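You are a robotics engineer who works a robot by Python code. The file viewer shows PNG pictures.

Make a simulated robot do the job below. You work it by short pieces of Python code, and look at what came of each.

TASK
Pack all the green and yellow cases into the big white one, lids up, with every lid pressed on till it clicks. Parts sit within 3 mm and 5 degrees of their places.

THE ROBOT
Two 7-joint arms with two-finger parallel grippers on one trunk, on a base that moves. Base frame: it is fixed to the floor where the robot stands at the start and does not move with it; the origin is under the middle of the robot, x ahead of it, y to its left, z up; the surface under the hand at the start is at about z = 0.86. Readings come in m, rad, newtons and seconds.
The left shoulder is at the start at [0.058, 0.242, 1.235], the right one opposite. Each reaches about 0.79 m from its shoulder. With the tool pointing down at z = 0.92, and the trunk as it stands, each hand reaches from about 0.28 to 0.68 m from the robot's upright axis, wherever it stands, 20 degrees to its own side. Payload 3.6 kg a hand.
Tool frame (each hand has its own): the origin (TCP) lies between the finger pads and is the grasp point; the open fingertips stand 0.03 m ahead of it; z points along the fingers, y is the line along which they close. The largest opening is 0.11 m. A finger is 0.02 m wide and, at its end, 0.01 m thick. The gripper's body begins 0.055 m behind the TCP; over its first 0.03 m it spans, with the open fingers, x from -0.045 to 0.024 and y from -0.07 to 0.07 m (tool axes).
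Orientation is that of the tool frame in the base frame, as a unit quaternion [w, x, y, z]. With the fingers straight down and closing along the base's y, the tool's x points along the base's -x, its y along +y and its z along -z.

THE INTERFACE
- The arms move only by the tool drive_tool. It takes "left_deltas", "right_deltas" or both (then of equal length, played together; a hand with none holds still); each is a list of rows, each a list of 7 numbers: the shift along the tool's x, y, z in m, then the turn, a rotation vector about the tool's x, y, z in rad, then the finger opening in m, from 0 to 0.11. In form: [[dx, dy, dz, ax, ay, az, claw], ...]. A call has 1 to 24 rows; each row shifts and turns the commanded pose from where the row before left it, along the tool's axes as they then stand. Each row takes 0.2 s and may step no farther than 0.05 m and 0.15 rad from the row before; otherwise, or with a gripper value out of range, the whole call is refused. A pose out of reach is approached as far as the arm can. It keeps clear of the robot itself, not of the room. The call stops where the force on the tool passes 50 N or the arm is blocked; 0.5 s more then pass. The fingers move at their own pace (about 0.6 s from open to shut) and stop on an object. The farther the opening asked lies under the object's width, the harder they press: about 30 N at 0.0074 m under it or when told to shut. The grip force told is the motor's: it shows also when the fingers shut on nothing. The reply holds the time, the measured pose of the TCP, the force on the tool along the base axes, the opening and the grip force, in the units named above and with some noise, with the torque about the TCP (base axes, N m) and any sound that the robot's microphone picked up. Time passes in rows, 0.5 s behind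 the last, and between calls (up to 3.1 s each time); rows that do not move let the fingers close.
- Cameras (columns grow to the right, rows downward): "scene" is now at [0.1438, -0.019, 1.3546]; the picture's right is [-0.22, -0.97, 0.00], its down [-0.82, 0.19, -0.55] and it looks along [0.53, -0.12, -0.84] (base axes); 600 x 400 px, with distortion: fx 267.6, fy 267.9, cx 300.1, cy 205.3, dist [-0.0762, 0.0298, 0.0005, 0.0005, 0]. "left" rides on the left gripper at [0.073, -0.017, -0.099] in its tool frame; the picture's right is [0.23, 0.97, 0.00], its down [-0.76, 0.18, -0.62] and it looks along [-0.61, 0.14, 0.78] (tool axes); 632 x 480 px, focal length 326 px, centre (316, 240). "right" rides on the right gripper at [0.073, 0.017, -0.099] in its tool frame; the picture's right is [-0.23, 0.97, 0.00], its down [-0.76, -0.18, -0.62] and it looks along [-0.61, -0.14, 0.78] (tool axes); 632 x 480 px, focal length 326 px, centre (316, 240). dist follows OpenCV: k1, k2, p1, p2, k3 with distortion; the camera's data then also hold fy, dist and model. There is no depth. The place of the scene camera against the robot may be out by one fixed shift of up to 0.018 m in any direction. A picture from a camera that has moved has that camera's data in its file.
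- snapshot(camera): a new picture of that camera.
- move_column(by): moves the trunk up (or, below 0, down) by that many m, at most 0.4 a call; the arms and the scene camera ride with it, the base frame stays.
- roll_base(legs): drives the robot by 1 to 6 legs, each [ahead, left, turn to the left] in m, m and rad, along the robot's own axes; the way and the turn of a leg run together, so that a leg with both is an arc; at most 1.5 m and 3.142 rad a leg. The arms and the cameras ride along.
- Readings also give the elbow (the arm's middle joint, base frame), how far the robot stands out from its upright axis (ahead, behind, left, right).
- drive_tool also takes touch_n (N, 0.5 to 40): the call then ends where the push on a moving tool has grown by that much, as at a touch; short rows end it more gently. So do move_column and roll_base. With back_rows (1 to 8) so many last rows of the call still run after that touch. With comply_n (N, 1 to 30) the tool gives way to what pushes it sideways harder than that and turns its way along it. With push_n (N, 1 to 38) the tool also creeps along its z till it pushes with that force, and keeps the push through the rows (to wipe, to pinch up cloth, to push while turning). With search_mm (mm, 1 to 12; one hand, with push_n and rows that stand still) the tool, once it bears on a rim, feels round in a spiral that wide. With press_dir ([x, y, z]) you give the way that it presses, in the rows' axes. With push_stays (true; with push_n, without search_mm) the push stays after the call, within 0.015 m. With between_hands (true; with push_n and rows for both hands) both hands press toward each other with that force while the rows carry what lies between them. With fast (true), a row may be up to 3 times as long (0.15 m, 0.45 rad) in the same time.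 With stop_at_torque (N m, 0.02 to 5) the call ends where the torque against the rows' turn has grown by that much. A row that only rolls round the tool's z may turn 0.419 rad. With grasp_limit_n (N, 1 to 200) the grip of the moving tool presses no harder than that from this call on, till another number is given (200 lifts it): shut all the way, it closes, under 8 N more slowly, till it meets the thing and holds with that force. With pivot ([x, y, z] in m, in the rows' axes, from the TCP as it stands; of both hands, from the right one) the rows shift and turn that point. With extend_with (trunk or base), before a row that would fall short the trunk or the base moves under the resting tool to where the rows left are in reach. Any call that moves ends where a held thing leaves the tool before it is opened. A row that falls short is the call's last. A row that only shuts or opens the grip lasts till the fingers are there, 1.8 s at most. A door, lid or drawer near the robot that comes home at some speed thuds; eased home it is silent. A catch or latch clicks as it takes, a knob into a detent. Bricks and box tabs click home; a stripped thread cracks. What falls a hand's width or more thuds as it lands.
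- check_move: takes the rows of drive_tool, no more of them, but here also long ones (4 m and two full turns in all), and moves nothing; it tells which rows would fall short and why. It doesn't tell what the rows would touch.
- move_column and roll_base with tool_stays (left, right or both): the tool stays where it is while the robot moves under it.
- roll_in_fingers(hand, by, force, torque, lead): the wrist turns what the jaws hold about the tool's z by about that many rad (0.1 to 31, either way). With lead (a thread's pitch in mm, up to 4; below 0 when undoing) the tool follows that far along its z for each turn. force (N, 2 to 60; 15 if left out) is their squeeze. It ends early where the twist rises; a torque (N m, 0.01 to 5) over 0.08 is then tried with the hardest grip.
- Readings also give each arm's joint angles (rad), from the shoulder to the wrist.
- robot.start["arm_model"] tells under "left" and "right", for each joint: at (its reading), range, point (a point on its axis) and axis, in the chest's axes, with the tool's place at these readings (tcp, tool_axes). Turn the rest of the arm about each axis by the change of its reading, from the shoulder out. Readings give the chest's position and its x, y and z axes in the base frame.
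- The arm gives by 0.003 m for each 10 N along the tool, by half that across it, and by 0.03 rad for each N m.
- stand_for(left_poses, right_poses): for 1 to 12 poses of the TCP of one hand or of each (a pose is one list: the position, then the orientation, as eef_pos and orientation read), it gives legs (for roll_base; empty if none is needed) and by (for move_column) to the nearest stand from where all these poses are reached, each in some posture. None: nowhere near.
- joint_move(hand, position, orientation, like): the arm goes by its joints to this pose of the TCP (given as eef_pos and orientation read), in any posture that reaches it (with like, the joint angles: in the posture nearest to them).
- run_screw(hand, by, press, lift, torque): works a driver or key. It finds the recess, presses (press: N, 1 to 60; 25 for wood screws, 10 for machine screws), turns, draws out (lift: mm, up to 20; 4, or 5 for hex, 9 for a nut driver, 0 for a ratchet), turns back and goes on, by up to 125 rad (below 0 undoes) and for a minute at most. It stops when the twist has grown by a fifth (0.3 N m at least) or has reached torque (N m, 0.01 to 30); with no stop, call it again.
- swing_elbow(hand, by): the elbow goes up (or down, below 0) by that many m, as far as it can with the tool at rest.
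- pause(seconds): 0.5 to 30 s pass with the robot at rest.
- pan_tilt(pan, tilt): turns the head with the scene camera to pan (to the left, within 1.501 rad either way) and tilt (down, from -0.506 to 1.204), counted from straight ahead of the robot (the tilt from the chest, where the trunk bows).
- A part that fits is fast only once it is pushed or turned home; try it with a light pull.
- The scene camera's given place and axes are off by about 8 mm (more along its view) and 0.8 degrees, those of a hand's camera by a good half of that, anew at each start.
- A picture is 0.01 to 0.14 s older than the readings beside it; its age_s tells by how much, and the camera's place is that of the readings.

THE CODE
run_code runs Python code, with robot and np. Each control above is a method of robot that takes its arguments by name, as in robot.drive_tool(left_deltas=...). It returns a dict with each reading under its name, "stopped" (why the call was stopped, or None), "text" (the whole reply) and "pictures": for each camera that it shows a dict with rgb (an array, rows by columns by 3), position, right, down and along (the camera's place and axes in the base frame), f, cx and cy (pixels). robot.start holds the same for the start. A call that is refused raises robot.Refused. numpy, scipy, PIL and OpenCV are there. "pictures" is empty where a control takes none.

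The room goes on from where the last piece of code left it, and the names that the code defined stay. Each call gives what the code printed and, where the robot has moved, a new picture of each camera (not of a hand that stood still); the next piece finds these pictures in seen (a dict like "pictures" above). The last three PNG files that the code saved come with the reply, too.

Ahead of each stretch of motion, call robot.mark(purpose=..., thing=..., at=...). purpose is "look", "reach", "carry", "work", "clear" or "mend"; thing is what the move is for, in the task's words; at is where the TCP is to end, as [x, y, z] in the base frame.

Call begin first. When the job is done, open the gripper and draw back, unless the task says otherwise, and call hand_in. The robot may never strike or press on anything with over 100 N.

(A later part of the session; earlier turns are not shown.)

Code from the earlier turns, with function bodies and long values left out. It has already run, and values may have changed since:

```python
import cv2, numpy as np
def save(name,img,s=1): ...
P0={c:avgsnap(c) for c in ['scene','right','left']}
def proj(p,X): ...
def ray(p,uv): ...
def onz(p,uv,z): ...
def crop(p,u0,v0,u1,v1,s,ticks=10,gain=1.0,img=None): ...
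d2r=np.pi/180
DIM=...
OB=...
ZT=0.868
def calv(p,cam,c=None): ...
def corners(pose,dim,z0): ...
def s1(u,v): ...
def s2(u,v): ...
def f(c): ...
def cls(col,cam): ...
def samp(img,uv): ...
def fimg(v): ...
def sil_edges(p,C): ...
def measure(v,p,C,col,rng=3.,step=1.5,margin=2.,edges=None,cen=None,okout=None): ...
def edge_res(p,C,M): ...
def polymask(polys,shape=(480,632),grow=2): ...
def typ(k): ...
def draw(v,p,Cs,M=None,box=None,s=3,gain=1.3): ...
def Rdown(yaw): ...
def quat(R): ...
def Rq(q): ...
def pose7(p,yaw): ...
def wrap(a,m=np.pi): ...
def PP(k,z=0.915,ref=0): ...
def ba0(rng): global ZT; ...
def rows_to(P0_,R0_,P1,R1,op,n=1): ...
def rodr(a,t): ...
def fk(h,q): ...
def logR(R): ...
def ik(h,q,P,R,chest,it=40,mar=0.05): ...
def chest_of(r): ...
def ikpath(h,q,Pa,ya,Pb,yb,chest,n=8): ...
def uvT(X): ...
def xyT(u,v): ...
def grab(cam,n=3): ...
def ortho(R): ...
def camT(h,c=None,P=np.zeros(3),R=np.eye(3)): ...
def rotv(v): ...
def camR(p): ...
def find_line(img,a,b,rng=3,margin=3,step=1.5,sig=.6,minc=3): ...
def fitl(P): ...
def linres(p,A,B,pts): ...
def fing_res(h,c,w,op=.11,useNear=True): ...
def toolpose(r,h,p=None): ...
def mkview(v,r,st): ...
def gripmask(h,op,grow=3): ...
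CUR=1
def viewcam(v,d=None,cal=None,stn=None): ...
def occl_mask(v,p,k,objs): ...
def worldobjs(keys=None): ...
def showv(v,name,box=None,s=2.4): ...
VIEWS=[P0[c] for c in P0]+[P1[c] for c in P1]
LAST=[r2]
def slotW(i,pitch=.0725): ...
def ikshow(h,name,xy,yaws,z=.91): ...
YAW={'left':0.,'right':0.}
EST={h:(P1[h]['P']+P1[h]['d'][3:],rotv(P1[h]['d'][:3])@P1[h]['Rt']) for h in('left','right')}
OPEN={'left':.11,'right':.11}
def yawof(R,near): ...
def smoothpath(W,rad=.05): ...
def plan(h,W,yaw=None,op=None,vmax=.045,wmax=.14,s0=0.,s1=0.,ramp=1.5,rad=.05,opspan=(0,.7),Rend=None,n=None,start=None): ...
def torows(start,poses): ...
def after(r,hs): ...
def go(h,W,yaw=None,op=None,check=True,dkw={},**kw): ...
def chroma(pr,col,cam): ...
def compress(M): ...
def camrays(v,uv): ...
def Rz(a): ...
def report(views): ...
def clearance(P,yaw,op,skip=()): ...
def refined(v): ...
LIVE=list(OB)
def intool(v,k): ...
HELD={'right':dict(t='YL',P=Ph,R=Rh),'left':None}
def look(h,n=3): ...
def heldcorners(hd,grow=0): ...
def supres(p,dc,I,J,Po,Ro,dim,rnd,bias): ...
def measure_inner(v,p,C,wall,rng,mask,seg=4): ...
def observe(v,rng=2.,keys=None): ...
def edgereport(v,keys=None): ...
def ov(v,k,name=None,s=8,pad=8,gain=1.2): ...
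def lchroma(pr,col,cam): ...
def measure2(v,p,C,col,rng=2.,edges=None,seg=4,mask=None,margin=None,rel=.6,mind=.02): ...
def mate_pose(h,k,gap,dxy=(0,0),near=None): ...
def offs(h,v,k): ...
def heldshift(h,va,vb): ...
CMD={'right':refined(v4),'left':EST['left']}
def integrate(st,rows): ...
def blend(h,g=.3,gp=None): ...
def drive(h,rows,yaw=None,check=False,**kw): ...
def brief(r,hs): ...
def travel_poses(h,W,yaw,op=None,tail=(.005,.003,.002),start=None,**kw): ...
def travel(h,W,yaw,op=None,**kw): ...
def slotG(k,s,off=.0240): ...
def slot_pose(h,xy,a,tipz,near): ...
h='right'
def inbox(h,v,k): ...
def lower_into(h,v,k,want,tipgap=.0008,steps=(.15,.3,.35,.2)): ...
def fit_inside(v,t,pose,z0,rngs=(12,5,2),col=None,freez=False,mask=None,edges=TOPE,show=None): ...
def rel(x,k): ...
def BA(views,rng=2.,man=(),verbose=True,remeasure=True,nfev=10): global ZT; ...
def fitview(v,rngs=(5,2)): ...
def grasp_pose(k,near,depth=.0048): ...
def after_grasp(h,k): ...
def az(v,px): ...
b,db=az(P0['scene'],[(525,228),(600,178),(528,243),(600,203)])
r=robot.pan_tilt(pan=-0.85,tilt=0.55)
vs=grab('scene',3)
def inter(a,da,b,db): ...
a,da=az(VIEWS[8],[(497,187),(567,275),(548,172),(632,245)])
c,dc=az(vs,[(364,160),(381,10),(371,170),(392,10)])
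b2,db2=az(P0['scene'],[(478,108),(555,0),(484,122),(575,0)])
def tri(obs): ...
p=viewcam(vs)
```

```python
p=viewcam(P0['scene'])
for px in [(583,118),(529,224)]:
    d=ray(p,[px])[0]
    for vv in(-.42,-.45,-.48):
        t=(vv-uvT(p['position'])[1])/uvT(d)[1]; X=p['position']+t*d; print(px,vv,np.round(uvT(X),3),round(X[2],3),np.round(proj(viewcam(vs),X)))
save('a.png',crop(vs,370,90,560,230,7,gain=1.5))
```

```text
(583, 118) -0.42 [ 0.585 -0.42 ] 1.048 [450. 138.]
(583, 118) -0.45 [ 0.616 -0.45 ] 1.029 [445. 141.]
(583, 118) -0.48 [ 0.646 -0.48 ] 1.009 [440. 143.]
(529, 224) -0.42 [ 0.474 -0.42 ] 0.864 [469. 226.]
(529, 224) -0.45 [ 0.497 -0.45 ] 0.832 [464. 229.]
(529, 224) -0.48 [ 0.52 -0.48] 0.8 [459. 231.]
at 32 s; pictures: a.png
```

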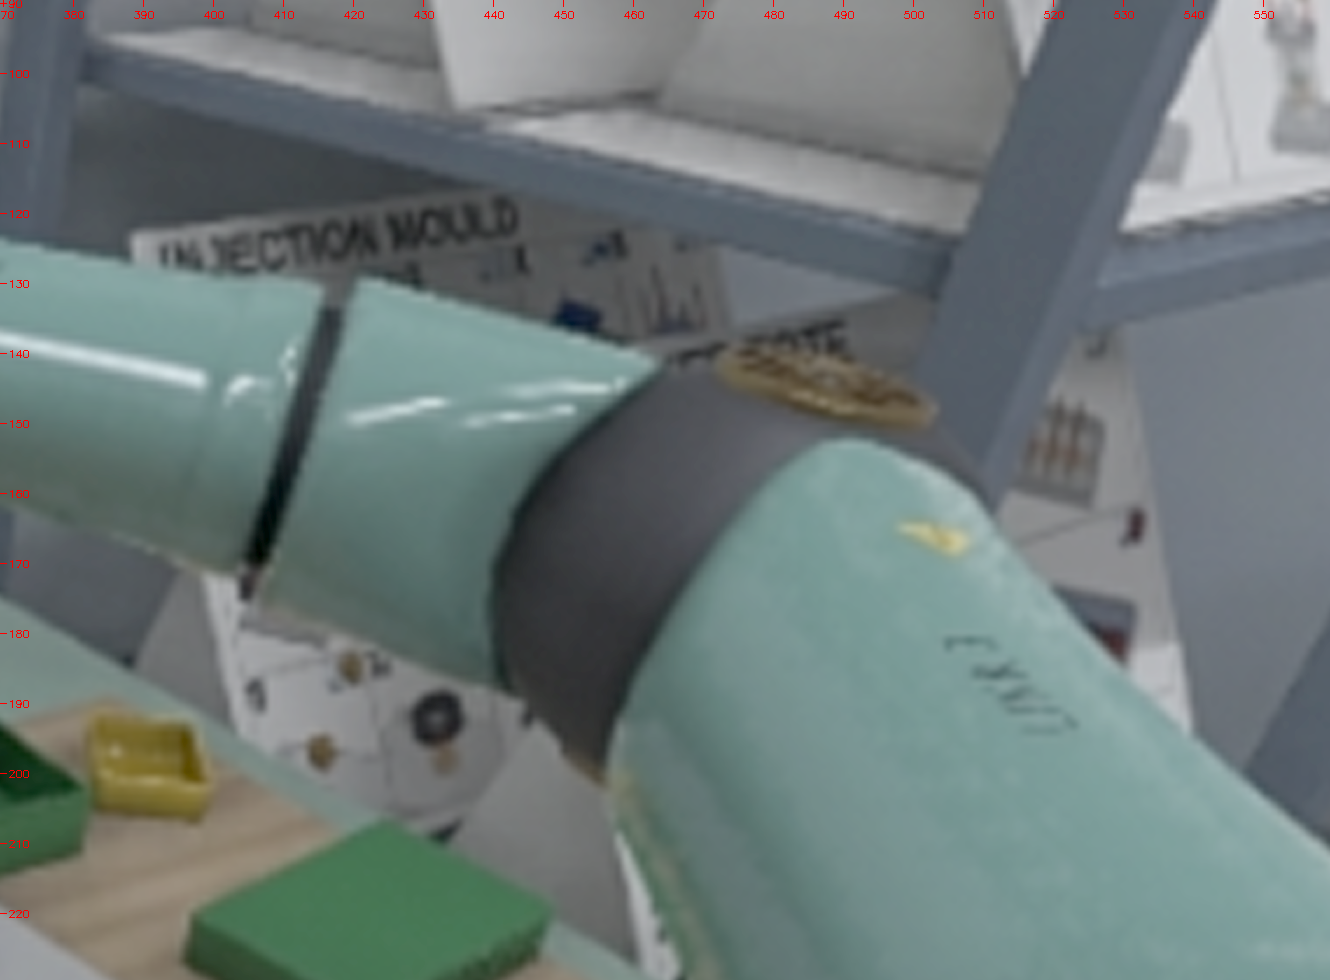

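```python
def hover_lid(h,k,near,ztravel=.975,back=.015,gap=.022,via=None,**kw):
    Pc,Rt=mate_pose(h,k,gap,near=near); yaw=yawof(Rt,near); Ph=Pc-Rt[:,0]*back; blend(h,.3,.6); P=CMD[h][0]
    robot.mark(purpose='carry',thing={'Y':'yellow lid','G':'green lid'}[k[0]],at=(Pc-[0,0,gap]).tolist())
    W=[[P[0],P[1],ztravel]]+(via or [])+[[Ph[0],Ph[1],ztravel],Ph]
    kw.setdefault('tail',(.003,.002)); kw.setdefault('rad',.035); kw.setdefault('s0',.02); kw.setdefault('s1',.005)
    r=travel(h,W,yaw,**kw)
    v=look(h); fitview(v,(6,3,2)); refresh(h); heldshift(h,HELD[h]['view'],v); edgereport(v,[k]); offs(h,v,k); return v
def refresh(h):
    hd=HELD[h]
    if 'key' in hd and not hd.get('fixed'):
        Ph,Rh=intool(hd['view'],hd['key'])
        if Rh[0,0]>0: Rh=Rh@np.diag([-1.,-1,1])
        hd['P']=Ph*[1,.6,1]; hd['R']=Rh
v=hover_lid(h,'YB5',-238*d2r,ztravel=.957); showv(v,'a.png'); ov(v,'YB5','b.png',7)
```

```text
10 rows
t 34.3 stopped=None
 right P[0.4758, -0.517, 0.9455] F[-0.5, -0.1, -0.1] T[0.0, 0.0, 0.0] op 0.0449 gf 29.9 q[1.9, 1.48, -1.44, 1.0, -2.44, 2.17, -0.21]
  est-cmd mm [-1.4 -0.1 -1.2] mrad [-0.2 -4.5 -4.7]
view d [ 0.7 -0.2  0.  -0.2 -0.8  0.5] ZT 0.8709 {'GB2': 7, 'GL3': 5, 'YB5': 5}
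  seen-cmd mm [-1.3 -1.2  0.1]
held edge shifts px [(4, 5, 0.07), (5, 6, 1.44), (6, 7, -0.09), (7, 4, 0.3)]
YB5 10-11:-0.02,-0.07(w4.4) 5-4:0.18,0.02(w4.3) 0-3:0.15,0.29(w4.4) 3-2:0.14,-0.66(w1.7) 11-8:0.10,0.23(w4.4)
offset mm [14.11 -2.86 21.75] mrad [-8.7 -2.9 -4.8]
at 34 s; pictures: scene, right, a.png, b.png
```

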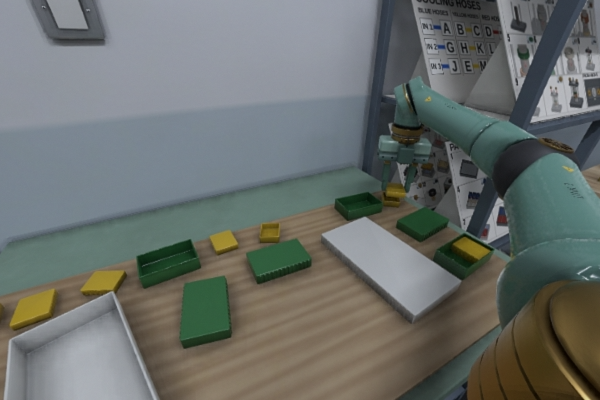

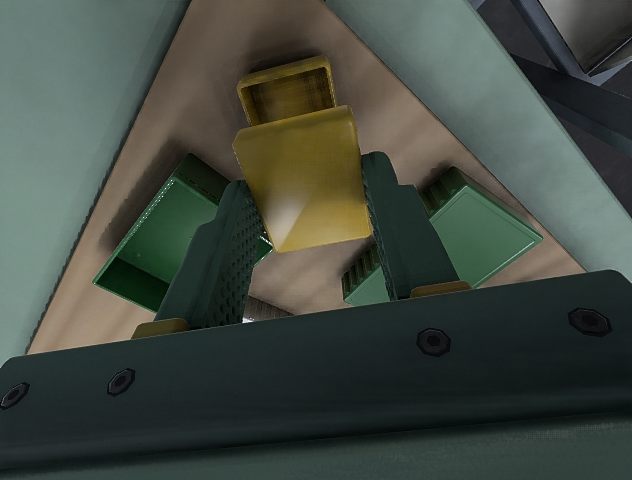

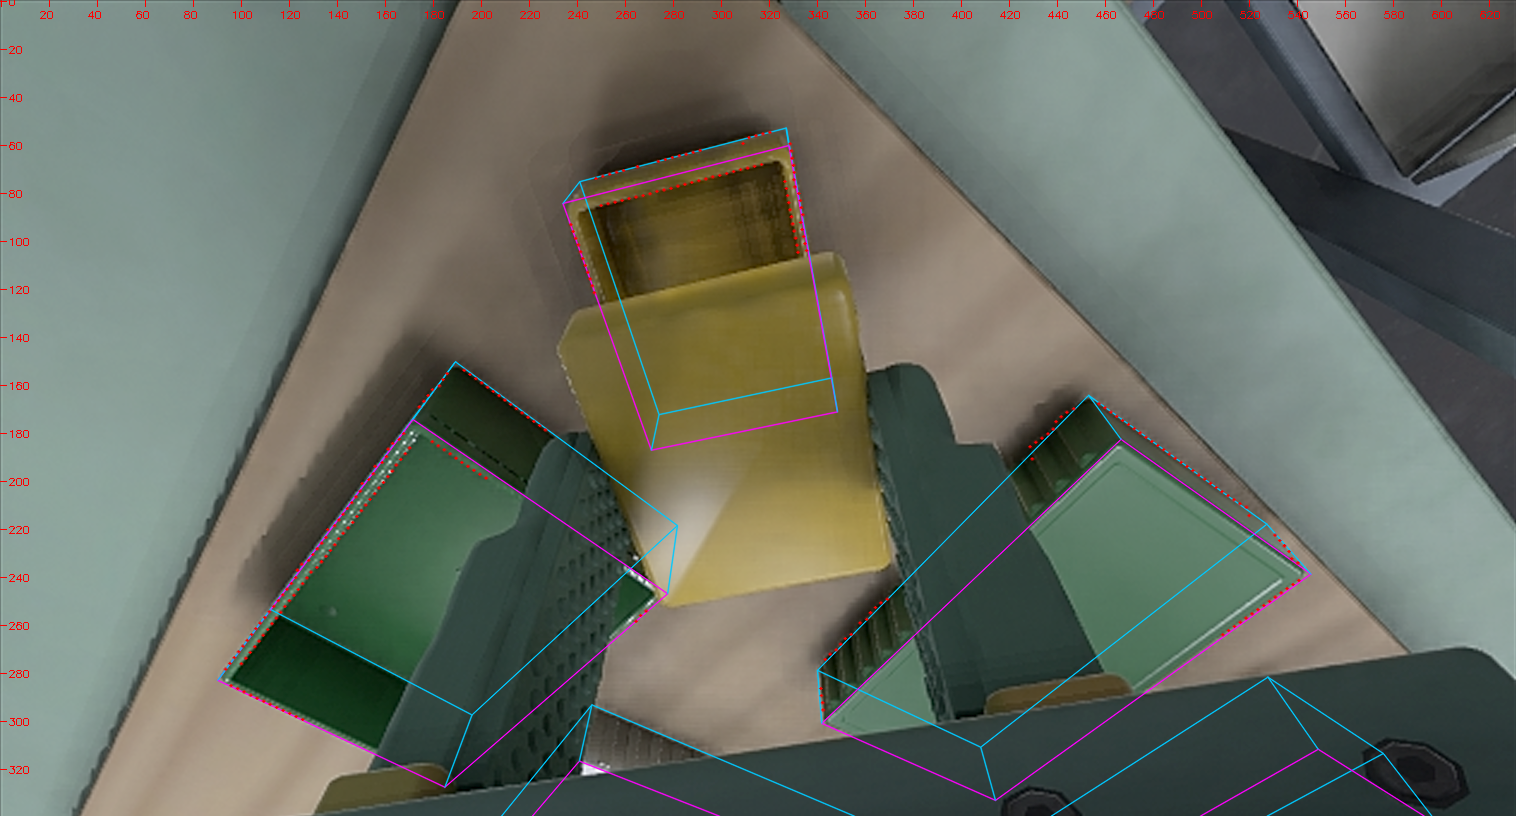

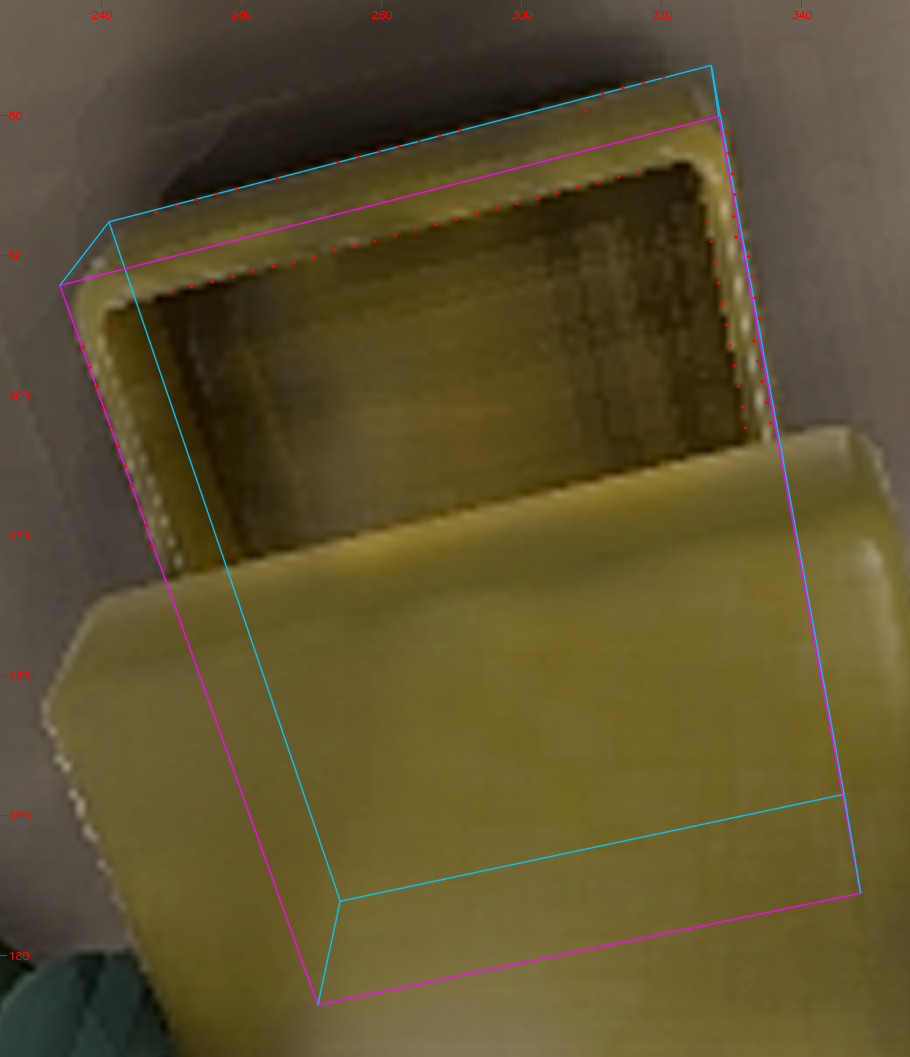

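```python
def near_contact(h,k,gap=.0022):
    Pt,Rt=mate_pose(h,k,gap); P=EST[h][0]; dz=P[2]-Pt[2]
    poses,yaw=plan(h,[Pt+[0,0,dz*.5],Pt],yawof(Rt,YAW[h]),Rend=Rt,vmax=.012,s1=.005)
    r=drive(h,torows(EST[h],poses),yaw)
    v=look(h); fitview(v,(3,2)); refresh(h); edgereport(v,[k]); offs(h,v,k); return v
def enter(h,v,k,depth=.0032,dxy=(0,0)):
    d,a=offs(h,v,k); o=OPEN[h]; T=max(d[2],0)+depth
    robot.mark(purpose='work',thing={'Y':'yellow lid','G':'green lid'}[k[0]],at=(EST[h][0]-[0,0,d[2]+DIM[HELD[h]['t']][2]-.002]).tolist())
    rz=a[2] if abs(a[2])>.003 else 0
    rows=[[d[0]+dxy[0],d[1]+dxy[1],max(d[2]-.0012,0)*.5,0,0,rz,o]]; rest=T-rows[0][2]
    rows+=[[0,0,rest*s,0,0,0,o] for s in(.2,.4,.4)]
    r=drive(h,rows); v=look(h); fitview(v,(3,2)); offs(h,v,k); return v,r
v2=near_contact(h,'YB5'); ov(v2,'YB5','b.png',6)
```

```text
t 36.0 stopped=None
 right P[0.4861, -0.5278, 0.9263] F[-0.3, 0.7, -0.8] T[-0.02, -0.01, 0.01] op 0.0449 gf 30.1 q[1.85, 1.42, -1.44, 0.89, -2.38, 2.09, -0.22]
  est-cmd mm [-0.8 -0.4 -0.5] mrad [-5.8 -5.4  3.6]
view d [ 0.1  0.5 -0.8 -0.2 -0.2  0.4] ZT 0.8710 {'GB2': 8, 'GL3': 3, 'YB5': 1}
  seen-cmd mm [-1.1 -0.7  0.9]
YB5 0-3:-0.02,0.02(w4.4)
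offset mm [ 0.18 -0.13  2.86] mrad [ 2.3 -4.3  3.7]
at 36 s; pictures: scene, right, b.png
```

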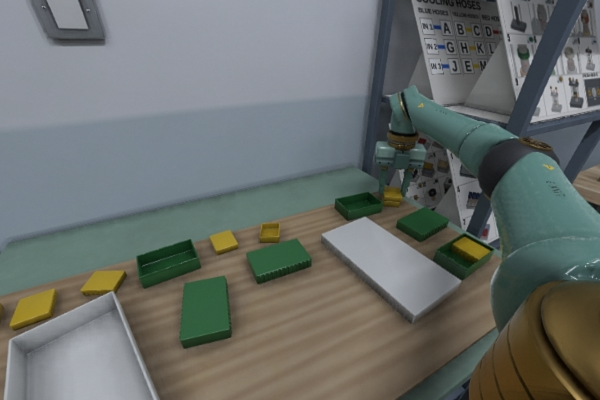

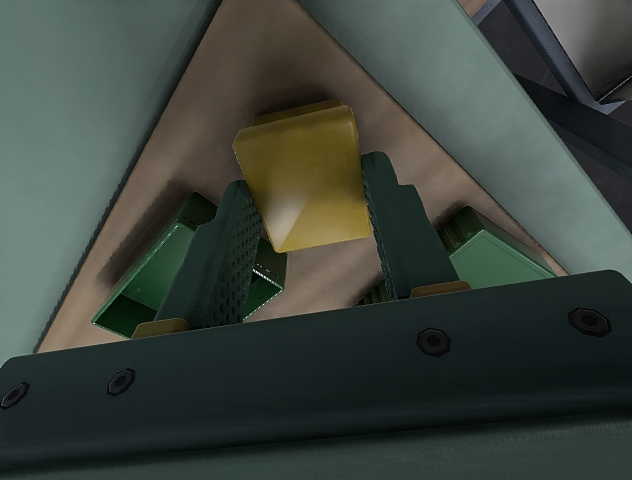

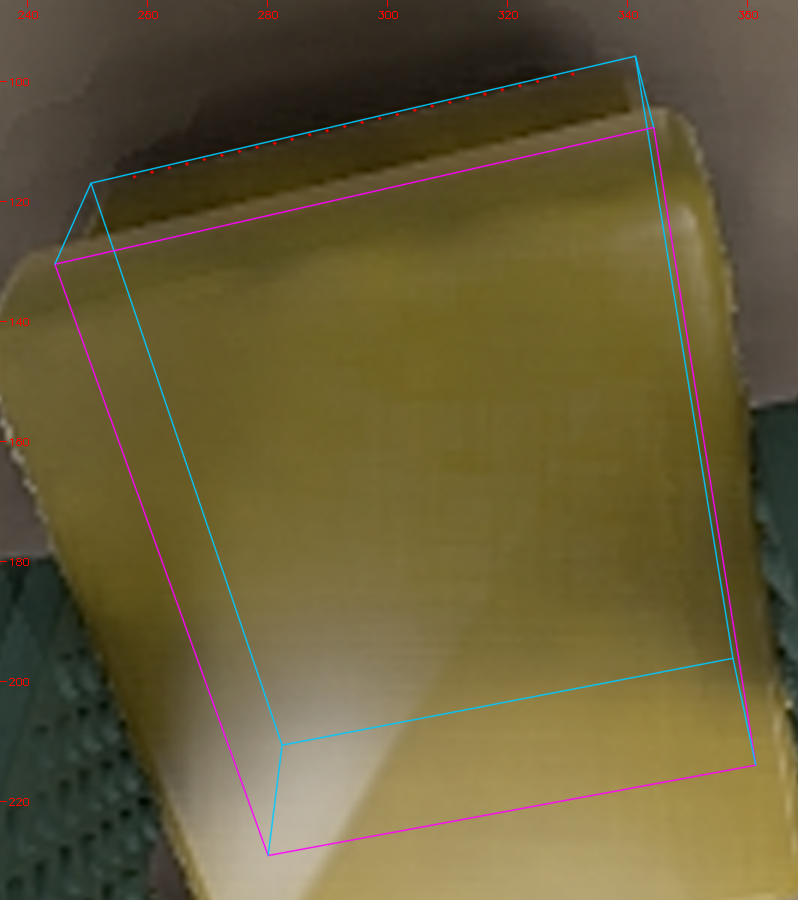

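```python
def press(h,k,N=20,n=5):
    r=drive(h,[[0,0,0,0,0,0,OPEN[h]]]*n,push_n=N)
    v=look(h); fitview(v,(5,2)); d,a=offs(h,v,k); heldshift(h,HELD[h]['view'],v)
    F=np.array(r[h+'_contact_force']); CMD[h]=(EST[h][0]-F*[.00015,.00015,.00024],CMD[h][1]); return v,r
v3,r=enter(h,v2,'YB5')
if abs(r[h+'_contact_force'][2])<3: v4,r=press(h,'YB5')
```

```text
offset mm [ 0.18 -0.13  2.86] mrad [ 2.3 -4.3  3.7]
t 37.1 stopped=None
 right P[0.4871, -0.5274, 0.9206] F[-0.4, 0.4, -0.1] T[0.02, 0.0, -0.01] op 0.0449 gf 29.7 q[1.83, 1.42, -1.44, 0.89, -2.36, 2.06, -0.2]
  est-cmd mm [0.3 0.3 0. ] mrad [-0.4 -1.3 -3.7]
view d [-0.   0.4  0.  -0.1 -0.1  0.5] ZT 0.8710 {'GB2': 8, 'GL3': 3}
  seen-cmd mm [-0.5 -0.2  1.5]
offset mm [ 0.19  0.75 -2.68] mrad [ 3.6 -2.3 -5.2]
t 38.4 stopped=None
 right P[0.4864, -0.5269, 0.9135] F[2.9, -3.4, 22.0] T[0.03, 0.1, -0.03] op 0.0449 gf 29.7 q[1.79, 1.42, -1.44, 0.9, -2.32, 2.02, -0.18]
  >> right_mean force: [0.73, -1.6, 11.57]
  >> heard: snap
  est-cmd mm [-0.5  0.7 -7.1] mrad [-0.5 -5.4 -4.3]
view d [ 0.1  0.3  0.3 -0.6  0.4  0.1] ZT 0.8709 {'GB2': 6, 'GL3': 2}
  seen-cmd mm [-0.8 -0.1  0.4]
offset mm [  1.37   0.64 -10.75] mrad [-0.3 -5.2 -6.7]
held edge shifts px [(4, 5, -0.15), (5, 6, 0.3), (6, 7, 0.39), (7, 4, 0.33)]
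at 38 s; pictures: scene, right
```

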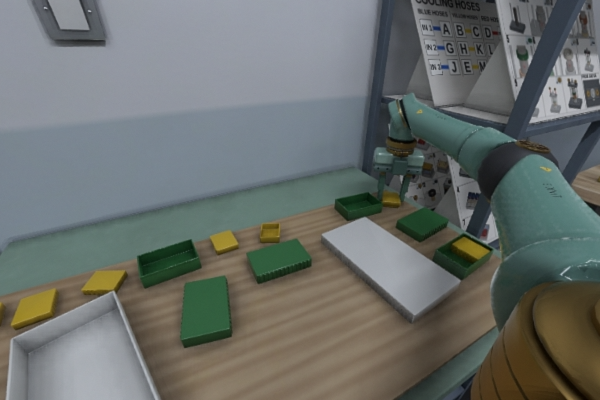

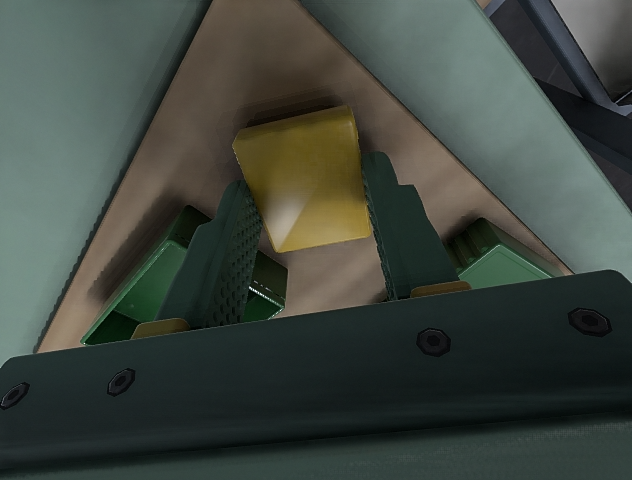

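```python
LIVE.remove('YB5'); HELD[h]['fixed']=True
def tilt_pose(h,k,side,near,theta,zedge,centre,halfw,drop):
    """side: +1 if the place is on the tool's +y side; the held case's inner bottom edge at height zedge"""
    hd=HELD[h]; yaw=near+wrap(OB[k][2]+np.pi/2-near); R0=Rdown(yaw); R=R0@rotv(np.array([-side*theta,0,0]))
    piv=hd['P']+[0,-side*halfw,drop]; X=np.array([OB[k][0],OB[k][1],ZT+zedge])+R0[:,1]*side*(centre-halfw)
    return X-R@piv,R,yaw
def pivot_now(h,v,k,side,halfw,drop):
    hd=HELD[h]; P,R=refined(v); X=P+R@(hd['P']+[0,-side*halfw,drop]); yaw=YAW[h]+wrap(OB[k][2]+np.pi/2-YAW[h]); R0=Rdown(yaw)
    q=R0.T@(X-[OB[k][0],OB[k][1],ZT]); xr=R0.T@R@hd['R'][:,0]
    print('edge: across %.2f, centre would be %.2f, height %.2f; yaw %.1f pitch %.1f mrad'%(q[0]*1000,(side*q[1]+halfw)*1000,-q[2]*1000,xr[1]/xr[0]*1000,xr[2]/xr[0]*1000)); return q,R0
TH=18*d2r
Pt,Rt,yaw=tilt_pose(h,'GB2',1,-206*d2r,TH,DIM['GB'][2]+.004,.0241,.0204,.0053); P=CMD[h][0]; print(Pt,P)
robot.mark(purpose='carry',thing='yellow case',at=(Pt-[0,0,.029]).tolist())
r=travel(h,[[P[0],P[1],.958],[Pt[0],Pt[1],.963],Pt],yaw,Rend=Rt,s0=.028,s1=.0,rad=.025,wmax=.115,tail=(.003,.002))
v=look(h); fitview(v,(6,3,2)); edgereport(v,['GB2']); pivot_now(h,v,'GB2',1,.0204,.0053); showv(v,'a.png')
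```

```text
[ 0.52472819 -0.44409562  0.94889684] [ 0.48519339 -0.52644188  0.90865797]
9 rows
t 40.5 stopped=None
 right P[0.5261, -0.4446, 0.9456] F[0.3, 0.5, -0.3] T[0.01, 0.02, 0.0] op 0.0449 gf 30.6 q[1.92, 1.38, -1.53, 1.34, -2.72, 2.3, -0.49]
  est-cmd mm [ 1.4 -0.5 -3.3] mrad [ 2.   2.8 -0.6]
view d [-0.  -0.1  0.7  0.2 -0.  -0.2] ZT 0.8709 {'GB2': 5, 'GL3': 4}
  seen-cmd mm [ 1.6 -0.3 -1.7]
GB2 10-11:-0.36,-0.80(w1.2) 6-5:0.02,0.05(w3.7) 2-6:-0.02,-0.01(w3.5) 3-2:-0.01,0.04(w2.1) 4-7:-0.01,0.03(w4.3)
edge: across 1.78, centre would be 23.57, height 28.51; yaw -0.3 pitch 3.1 mrad
at 41 s; pictures: scene, right, a.png
```

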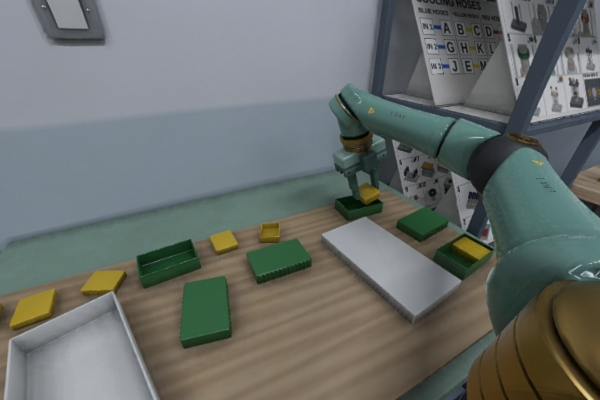

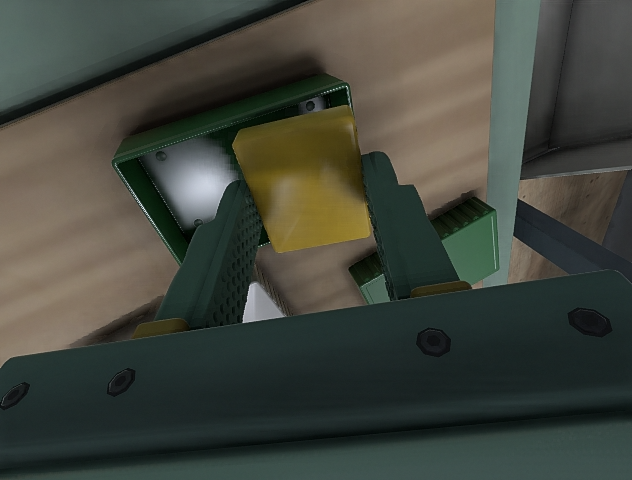

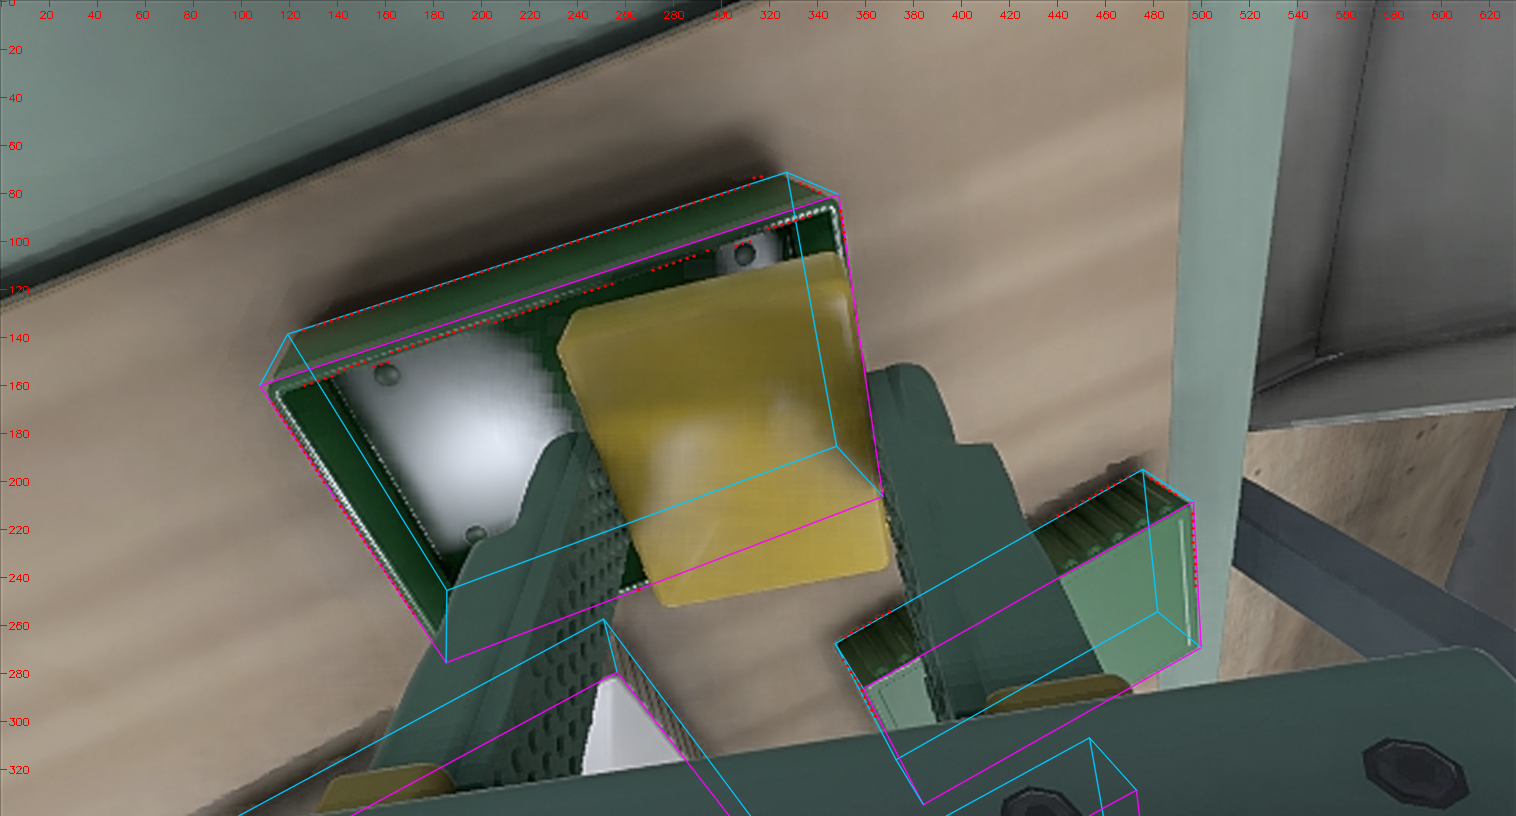

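```python
def lower_tilted(h,v,k,side,centre,halfw,drop,zedge,steps=(.2,.3,.27,.15,.08)):
    q,R0=pivot_now(h,v,k,side,halfw,drop); P,R=refined(v); o=OPEN[h]
    dt=R.T@(R0@np.array([-q[0],side*(centre-halfw)-q[1],0])); dn=R.T@np.array([0,0,q[2]+zedge])
    rows=[list(dt*.8+dn*.04)+[0,0,0,o]]+[list(dn*s*.96+(dt*.2 if i==0 else 0))+[0,0,0,o] for i,s in enumerate(steps)]
    return drive(h,rows,check=True)
blend(h,.3,1.)
r=lower_tilted(h,v,'GB2',1,.0241,.0204,.0053,.003)
v2=look(h); fitview(v2,(4,2)); pivot_now(h,v2,'GB2',1,.0204,.0053); showv(v2,'a.png')
```

```text
edge: across 1.78, centre would be 23.57, height 28.51; yaw -0.3 pitch 3.1 mrad
t 42.0 stopped=None
 right P[0.5238, -0.4444, 0.9198] F[0.6, 0.6, -0.8] T[-0.01, -0.04, -0.01] op 0.0449 gf 30.3 q[1.84, 1.4, -1.52, 1.36, -2.65, 2.2, -0.4]
  est-cmd mm [-1.1 -0.1 -0.9] mrad [ 0.5  1.3 -0.6]
view d [-0.  -0.1  1.1  0.2  0.3 -0.2] ZT 0.8709 {'WL': 1, 'GB2': 6, 'GL3': 3}
  seen-cmd mm [-0.7 -0.1  0.5]
edge: across -0.75, centre would be 24.46, height 3.16; yaw -0.1 pitch 1.6 mrad
at 42 s; pictures: scene, right, a.png
```

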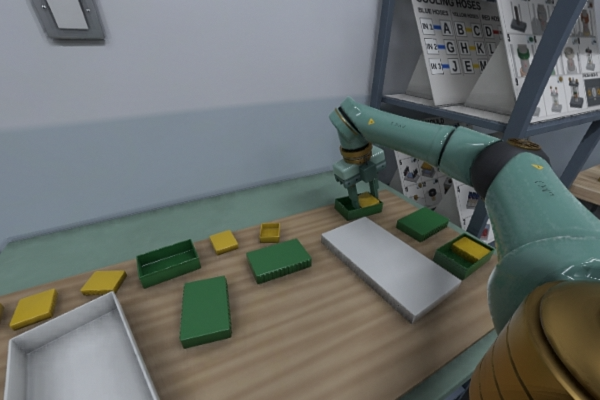

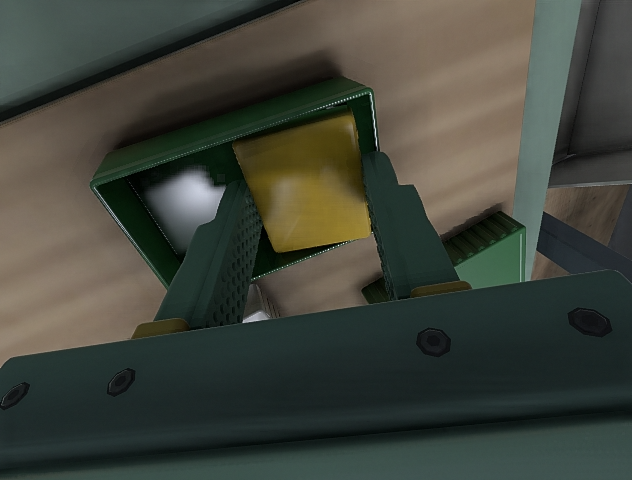

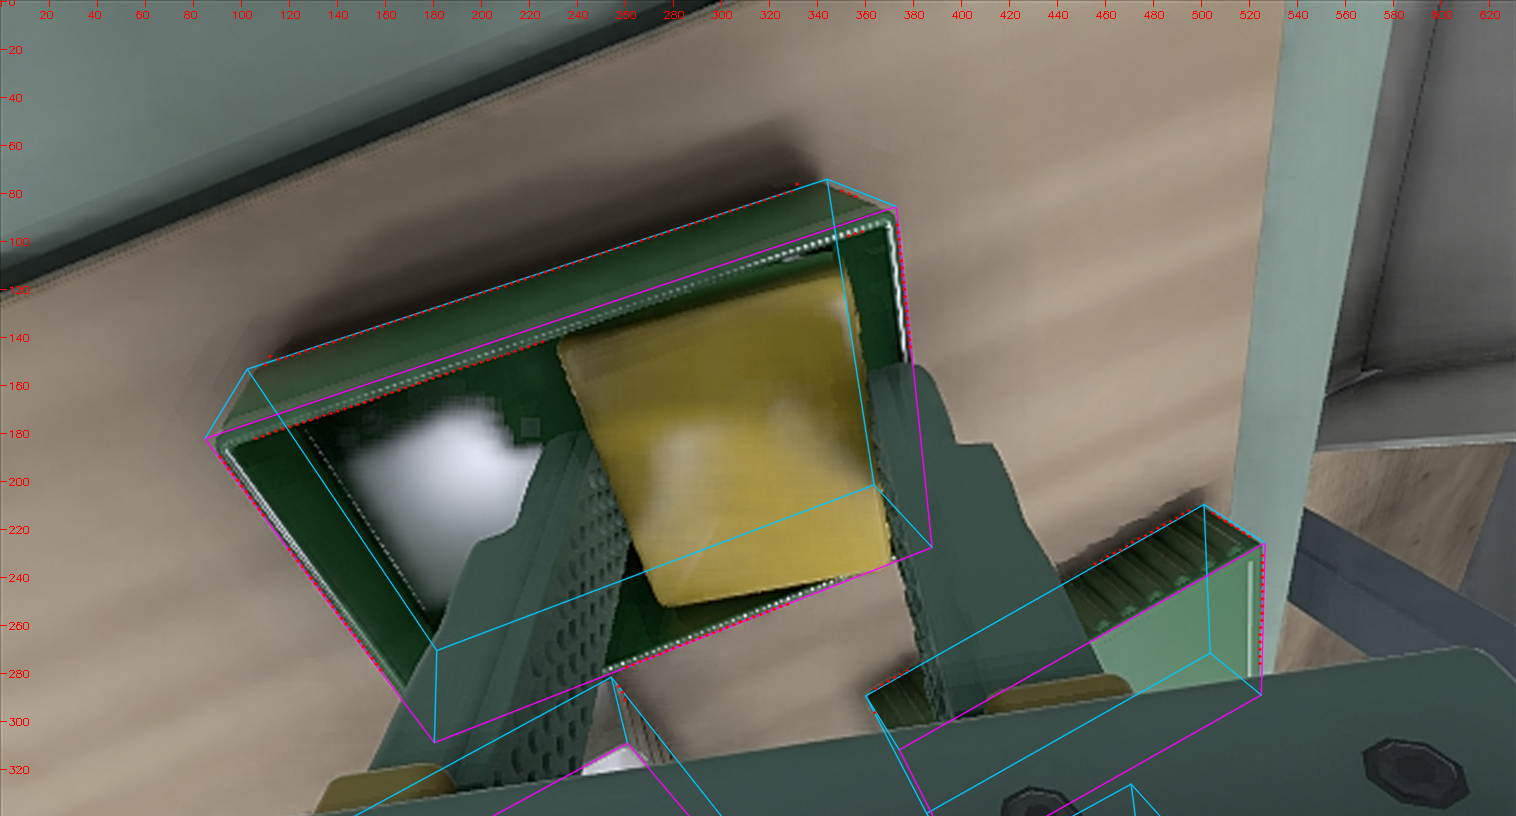

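```python
P,R=refined(v2); dn=R.T@np.array([0,0,-.0007])
robot.mark(purpose='clear',thing='yellow case',at=(P+[0,0,.04]).tolist())
r=drive(h,[list(dn)+[0,0,0,0],[0,0,0,0,0,0,.058]]); HELD[h]=None
v3=look(h); fitview(v3,(3,2)); edgereport(v3,['GB2'])
x,res=fit_inside(v3,'YL',np.r_[slotG('GB2',-1,.024),OB['GB2'][2]+np.pi/2],ZT+.0025+.0053,rngs=(10,4,2),show='a.png'); print(rel(x,'GB2'),(x[3]-ZT)*1000,res)
```

```text
t 42.7 stopped=None
 right P[0.5228, -0.4452, 0.9199] F[0.6, 0.2, -0.6] T[0.01, 0.02, -0.02] op 0.0577 gf 0.1 q[1.84, 1.39, -1.52, 1.36, -2.64, 2.19, -0.4]
  est-cmd mm [-1.8 -0.9  0.2] mrad [ 0.4  2.6 -3.1]
view d [ 0.2 -0.7  1.   1.   0.1 -0. ] ZT 0.8710 {'GB2': 5, 'GL3': 3}
  seen-cmd mm [ 0.4 -0.4  0.2]
GB2 10-11:-0.04,-0.02(w4.9) 6-5:-0.01,-0.03(w4.5) 5-4:0.20,0.05(w4.4) 3-2:0.08,0.14(w1.9) 4-7:-0.06,-0.03(w4.8)
(array([-24. ,   0.7]), np.float64(0.2)) 7.942543404009128 [0.04 0.03 0.81 0.76]
at 43 s; pictures: scene, right, a.png
```

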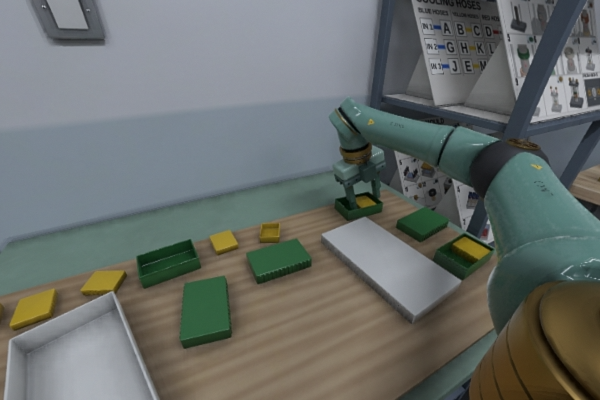

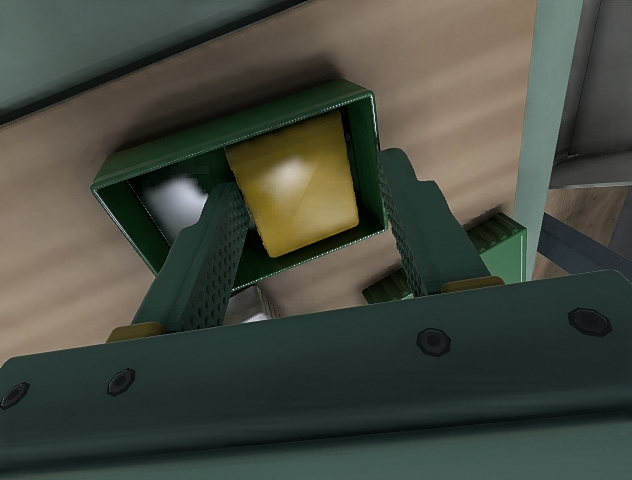

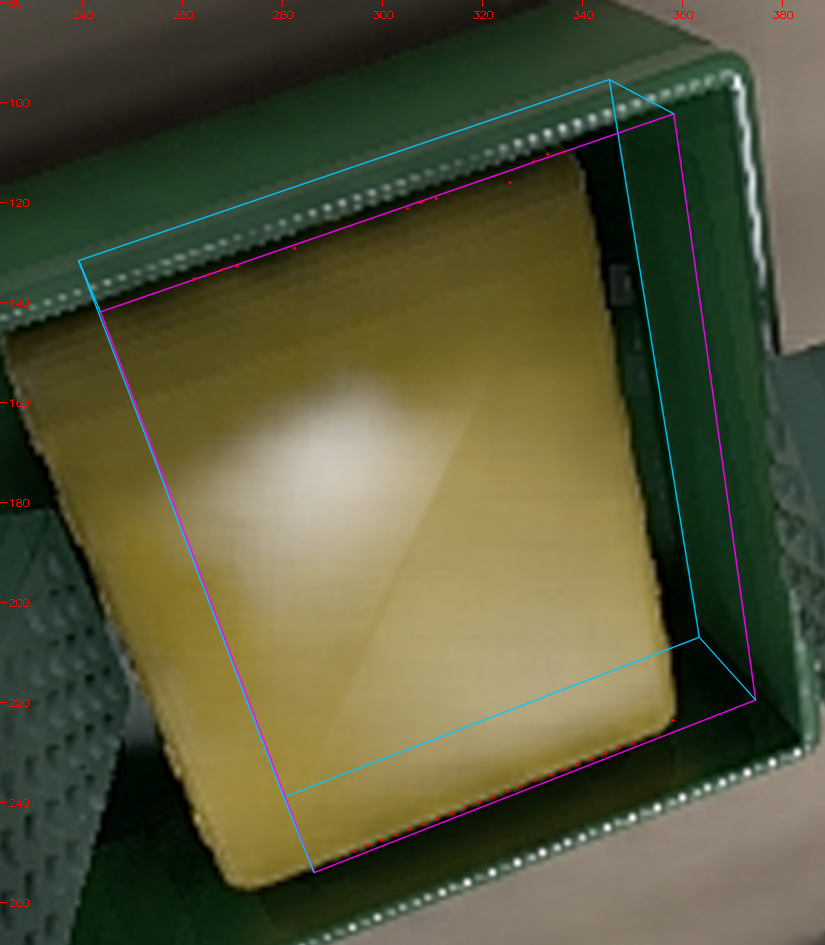

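```python
x,res=fit_inside(v3,'YL',np.r_[slotG('GB2',-1,.017),OB['GB2'][2]+np.pi/2],ZT+.0025+.0053,rngs=(6,3,2),edges={(4,5),(6,7),(5,6),(4,7)}); print(rel(x,'GB2'),(x[3]-ZT)*1000,res)
P,R=refined(v3); R0=Rdown(YAW[h]+wrap(OB['GB2'][2]+np.pi/2-YAW[h]))
def padpos(o,s=-1): 
    q=R0.T@(P+R@np.array([0,s*o/2,.03])-[*OB['GB2'][:2],ZT]); return q[1],-q[2]
for o in(.0577,.045,.04,.037): print(o,np.round(np.array(padpos(o))*1000,1),np.round(np.array(padpos(o,1))*1000,1))
oo=[o for o in np.arange(.045,.03,-.0001) if padpos(o)[0]+.0228>=.0238][0]; print(oo)
```

```text
(array([-16.3,   0.3]), np.float64(0.0)) 8.392121329061087 [0.11 0.16 0.26 0.37 0.   0.09 0.49 0.19]
0.0577 [-7.5 11.5] [47.4 29.3]
0.045 [-1.5 13.5] [41.3 27.3]
0.04 [ 0.9 14.3] [39.  26.5]
0.037 [ 2.3 14.7] [37.5 26.1]
0.039699999999999847
at 43 s; pictures: none, as the robot has not moved
```

```python
robot.mark(purpose='mend',thing='yellow case',at=P.tolist())
r=drive(h,[[0,0,0,0,0,0,o] for o in (.051,.0465,.0428,.0394)])
v3=look(h); fitview(v3,(3,2)); edgereport(v3,['GB2'])
x,res=fit_inside(v3,'YL',np.r_[slotG('GB2',-1,.024),OB['GB2'][2]+np.pi/2],ZT+.0025+.0053,rngs=(6,3,2),show='a.png'); print(rel(x,'GB2'),(x[3]-ZT)*1000,res)
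```

```text
t 44.2 stopped=None
 right P[0.5237, -0.4455, 0.9193] F[-0.2, 0.0, 0.1] T[-0.04, -0.03, 0.01] op 0.0388 gf 0.0 q[1.84, 1.4, -1.52, 1.36, -2.65, 2.19, -0.4]
  >> right_mean force: [0.11, -0.12, 0.91]
  est-cmd mm [-0.3 -0.9 -0.5] mrad [-0.7  4.7  1.9]
view d [-0.1  0.   0.8  0.6  0.5 -0.5] ZT 0.8711 {'GB2': 5, 'GL3': 3}
  seen-cmd mm [ 0.3  0.1 -0. ]
GB2 10-11:0.06,-0.17(w4.9) 6-5:-0.01,0.02(w4.6) 5-4:0.35,0.04(w5.1) 3-2:0.11,-0.08(w2.0) 4-7:0.01,-0.03(w5.1)
(array([-24.9,   0.8]), np.float64(0.6)) 8.295371843507592 [ 0.32 -0.26  0.39 -0.02  0.05  0.23]
at 44 s; pictures: scene, right, a.png
```

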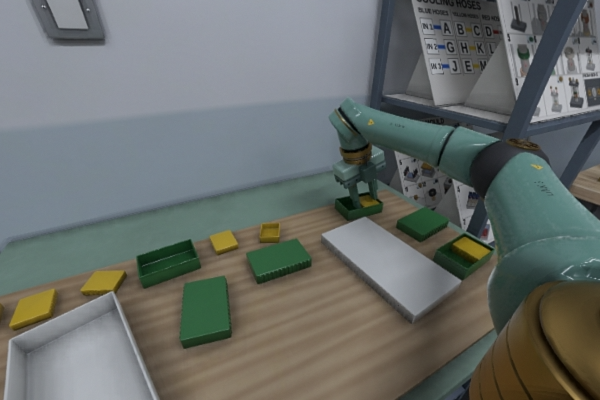

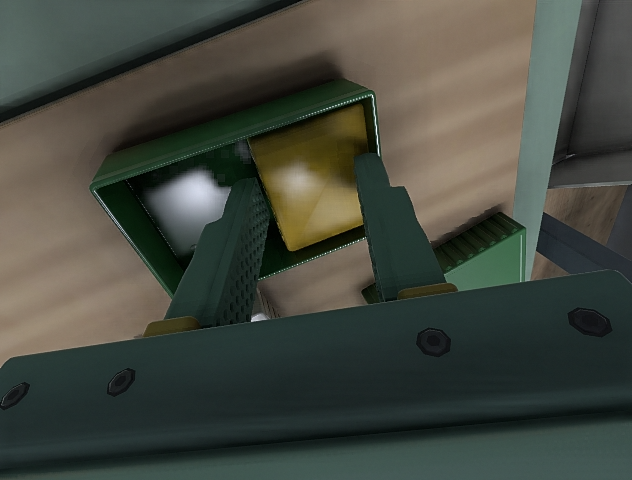

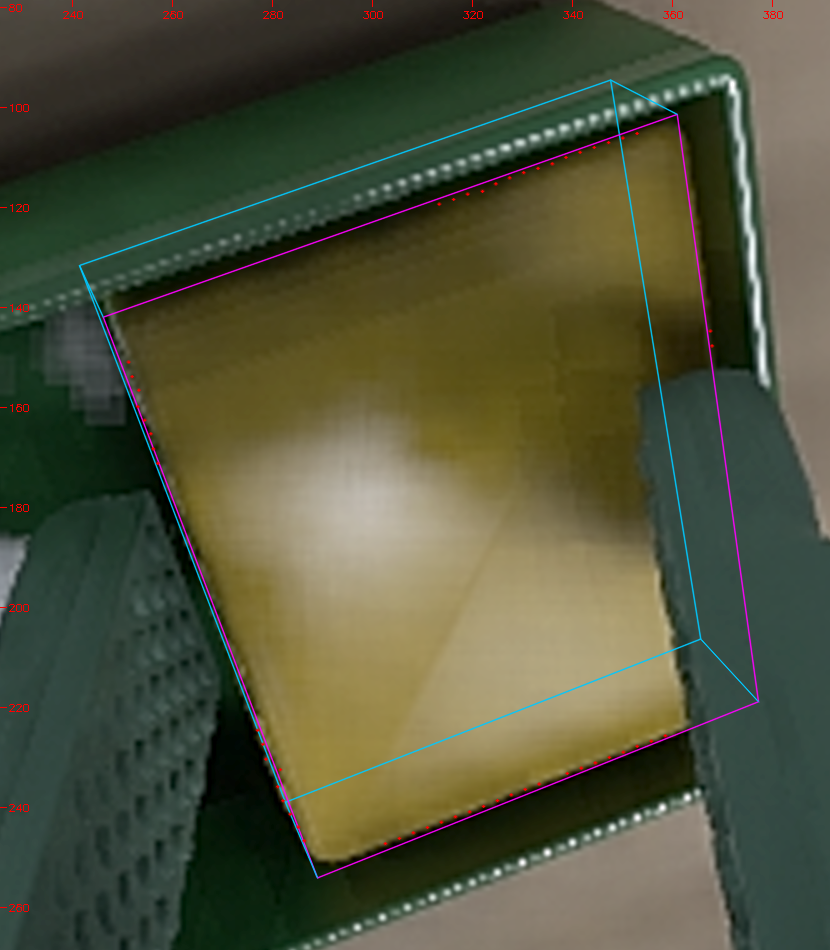

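```python
def fetch(h,k,near,op,pre=(),ztravel=.975,depth=.0046,first=None,**kw):
    Pg,yaw=grasp_pose(k,near,depth); print(np.round(Pg,4),round(yaw/d2r,1),clearance2(Pg,yaw,op))
    blend(h,.3,.7); P,R=CMD[h]
    robot.mark(purpose='reach',thing={'Y':'yellow lid','G':'green lid'}[k[0]],at=Pg.tolist())
    kw.setdefault('s0',.03); kw.setdefault('s1',.02); kw.setdefault('rad',.04); kw.setdefault('tail',(.008,.004)); kw.setdefault('opspan',(0,.4))
    W=[first if first is not None else [P[0],P[1],ztravel],[Pg[0],Pg[1],ztravel],Pg]
    poses,yaw=travel_poses(h,W,yaw,op,**kw)
    poses=[(P,R,o) for o in pre]+poses+[(poses[-1][0],poses[-1][1],0.)]
    rows=torows(CMD[h],poses); print(len(rows),'rows'); r=drive(h,rows,yaw,True,grasp_limit_n=200) if LIM[h] else drive(h,rows,yaw,True); LIM[h]=False
    return after_grasp(h,k)
LIM={'left':False,'right':False}
def clearance2(P,yaw,op): return [c for c in clearance(P,yaw,op) if c[0] in LIVE]
P,R=CMD[h]; OPEN[h]=.043
vg=fetch(h,'YL3',-198*d2r,.058,first=P+np.array([0,0,.055])+R@np.array([0,0,-.008])*[1,1,0],s0=.035,wmax=.12); showv(vg,'a.png')
```

```text
[ 0.6659 -0.1311  0.9094] -197.5 [('YL3', np.float64(6.3))]
14 rows
t 48.0 stopped=None
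 right P[0.6667, -0.1292, 0.9099] F[-0.5, 0.3, -0.6] T[-0.03, 0.02, 0.0] op 0.0447 gf 30.0 q[1.75, 0.83, -1.39, 1.42, -2.35, 2.09, 0.17]
  est-cmd mm [0.8 1.9 0.5] mrad [0.3 2.  4.9]
view d [-1.2  0.3  0.7 -0.4 -0.9 -0.3] ZT 0.8710 {'WB': 1, 'GB1': 6, 'GL2': 2, 'YB4': 6, 'YL3g': 4}
  seen-cmd mm [ 0.  -0.2 -0.3]
in hand [ 0.4  -0.16 38.23] [ 0.1  2.4 13.5] grip depth 4.7
YL3g 5-4:0.12,0.02(w3.9) 0-3:-0.03,0.04(w5.0) 6-5:0.02,-0.02(w4.9) 7-6:0.22,0.18(w2.0)
at 48 s; pictures: scene, right, a.png
```

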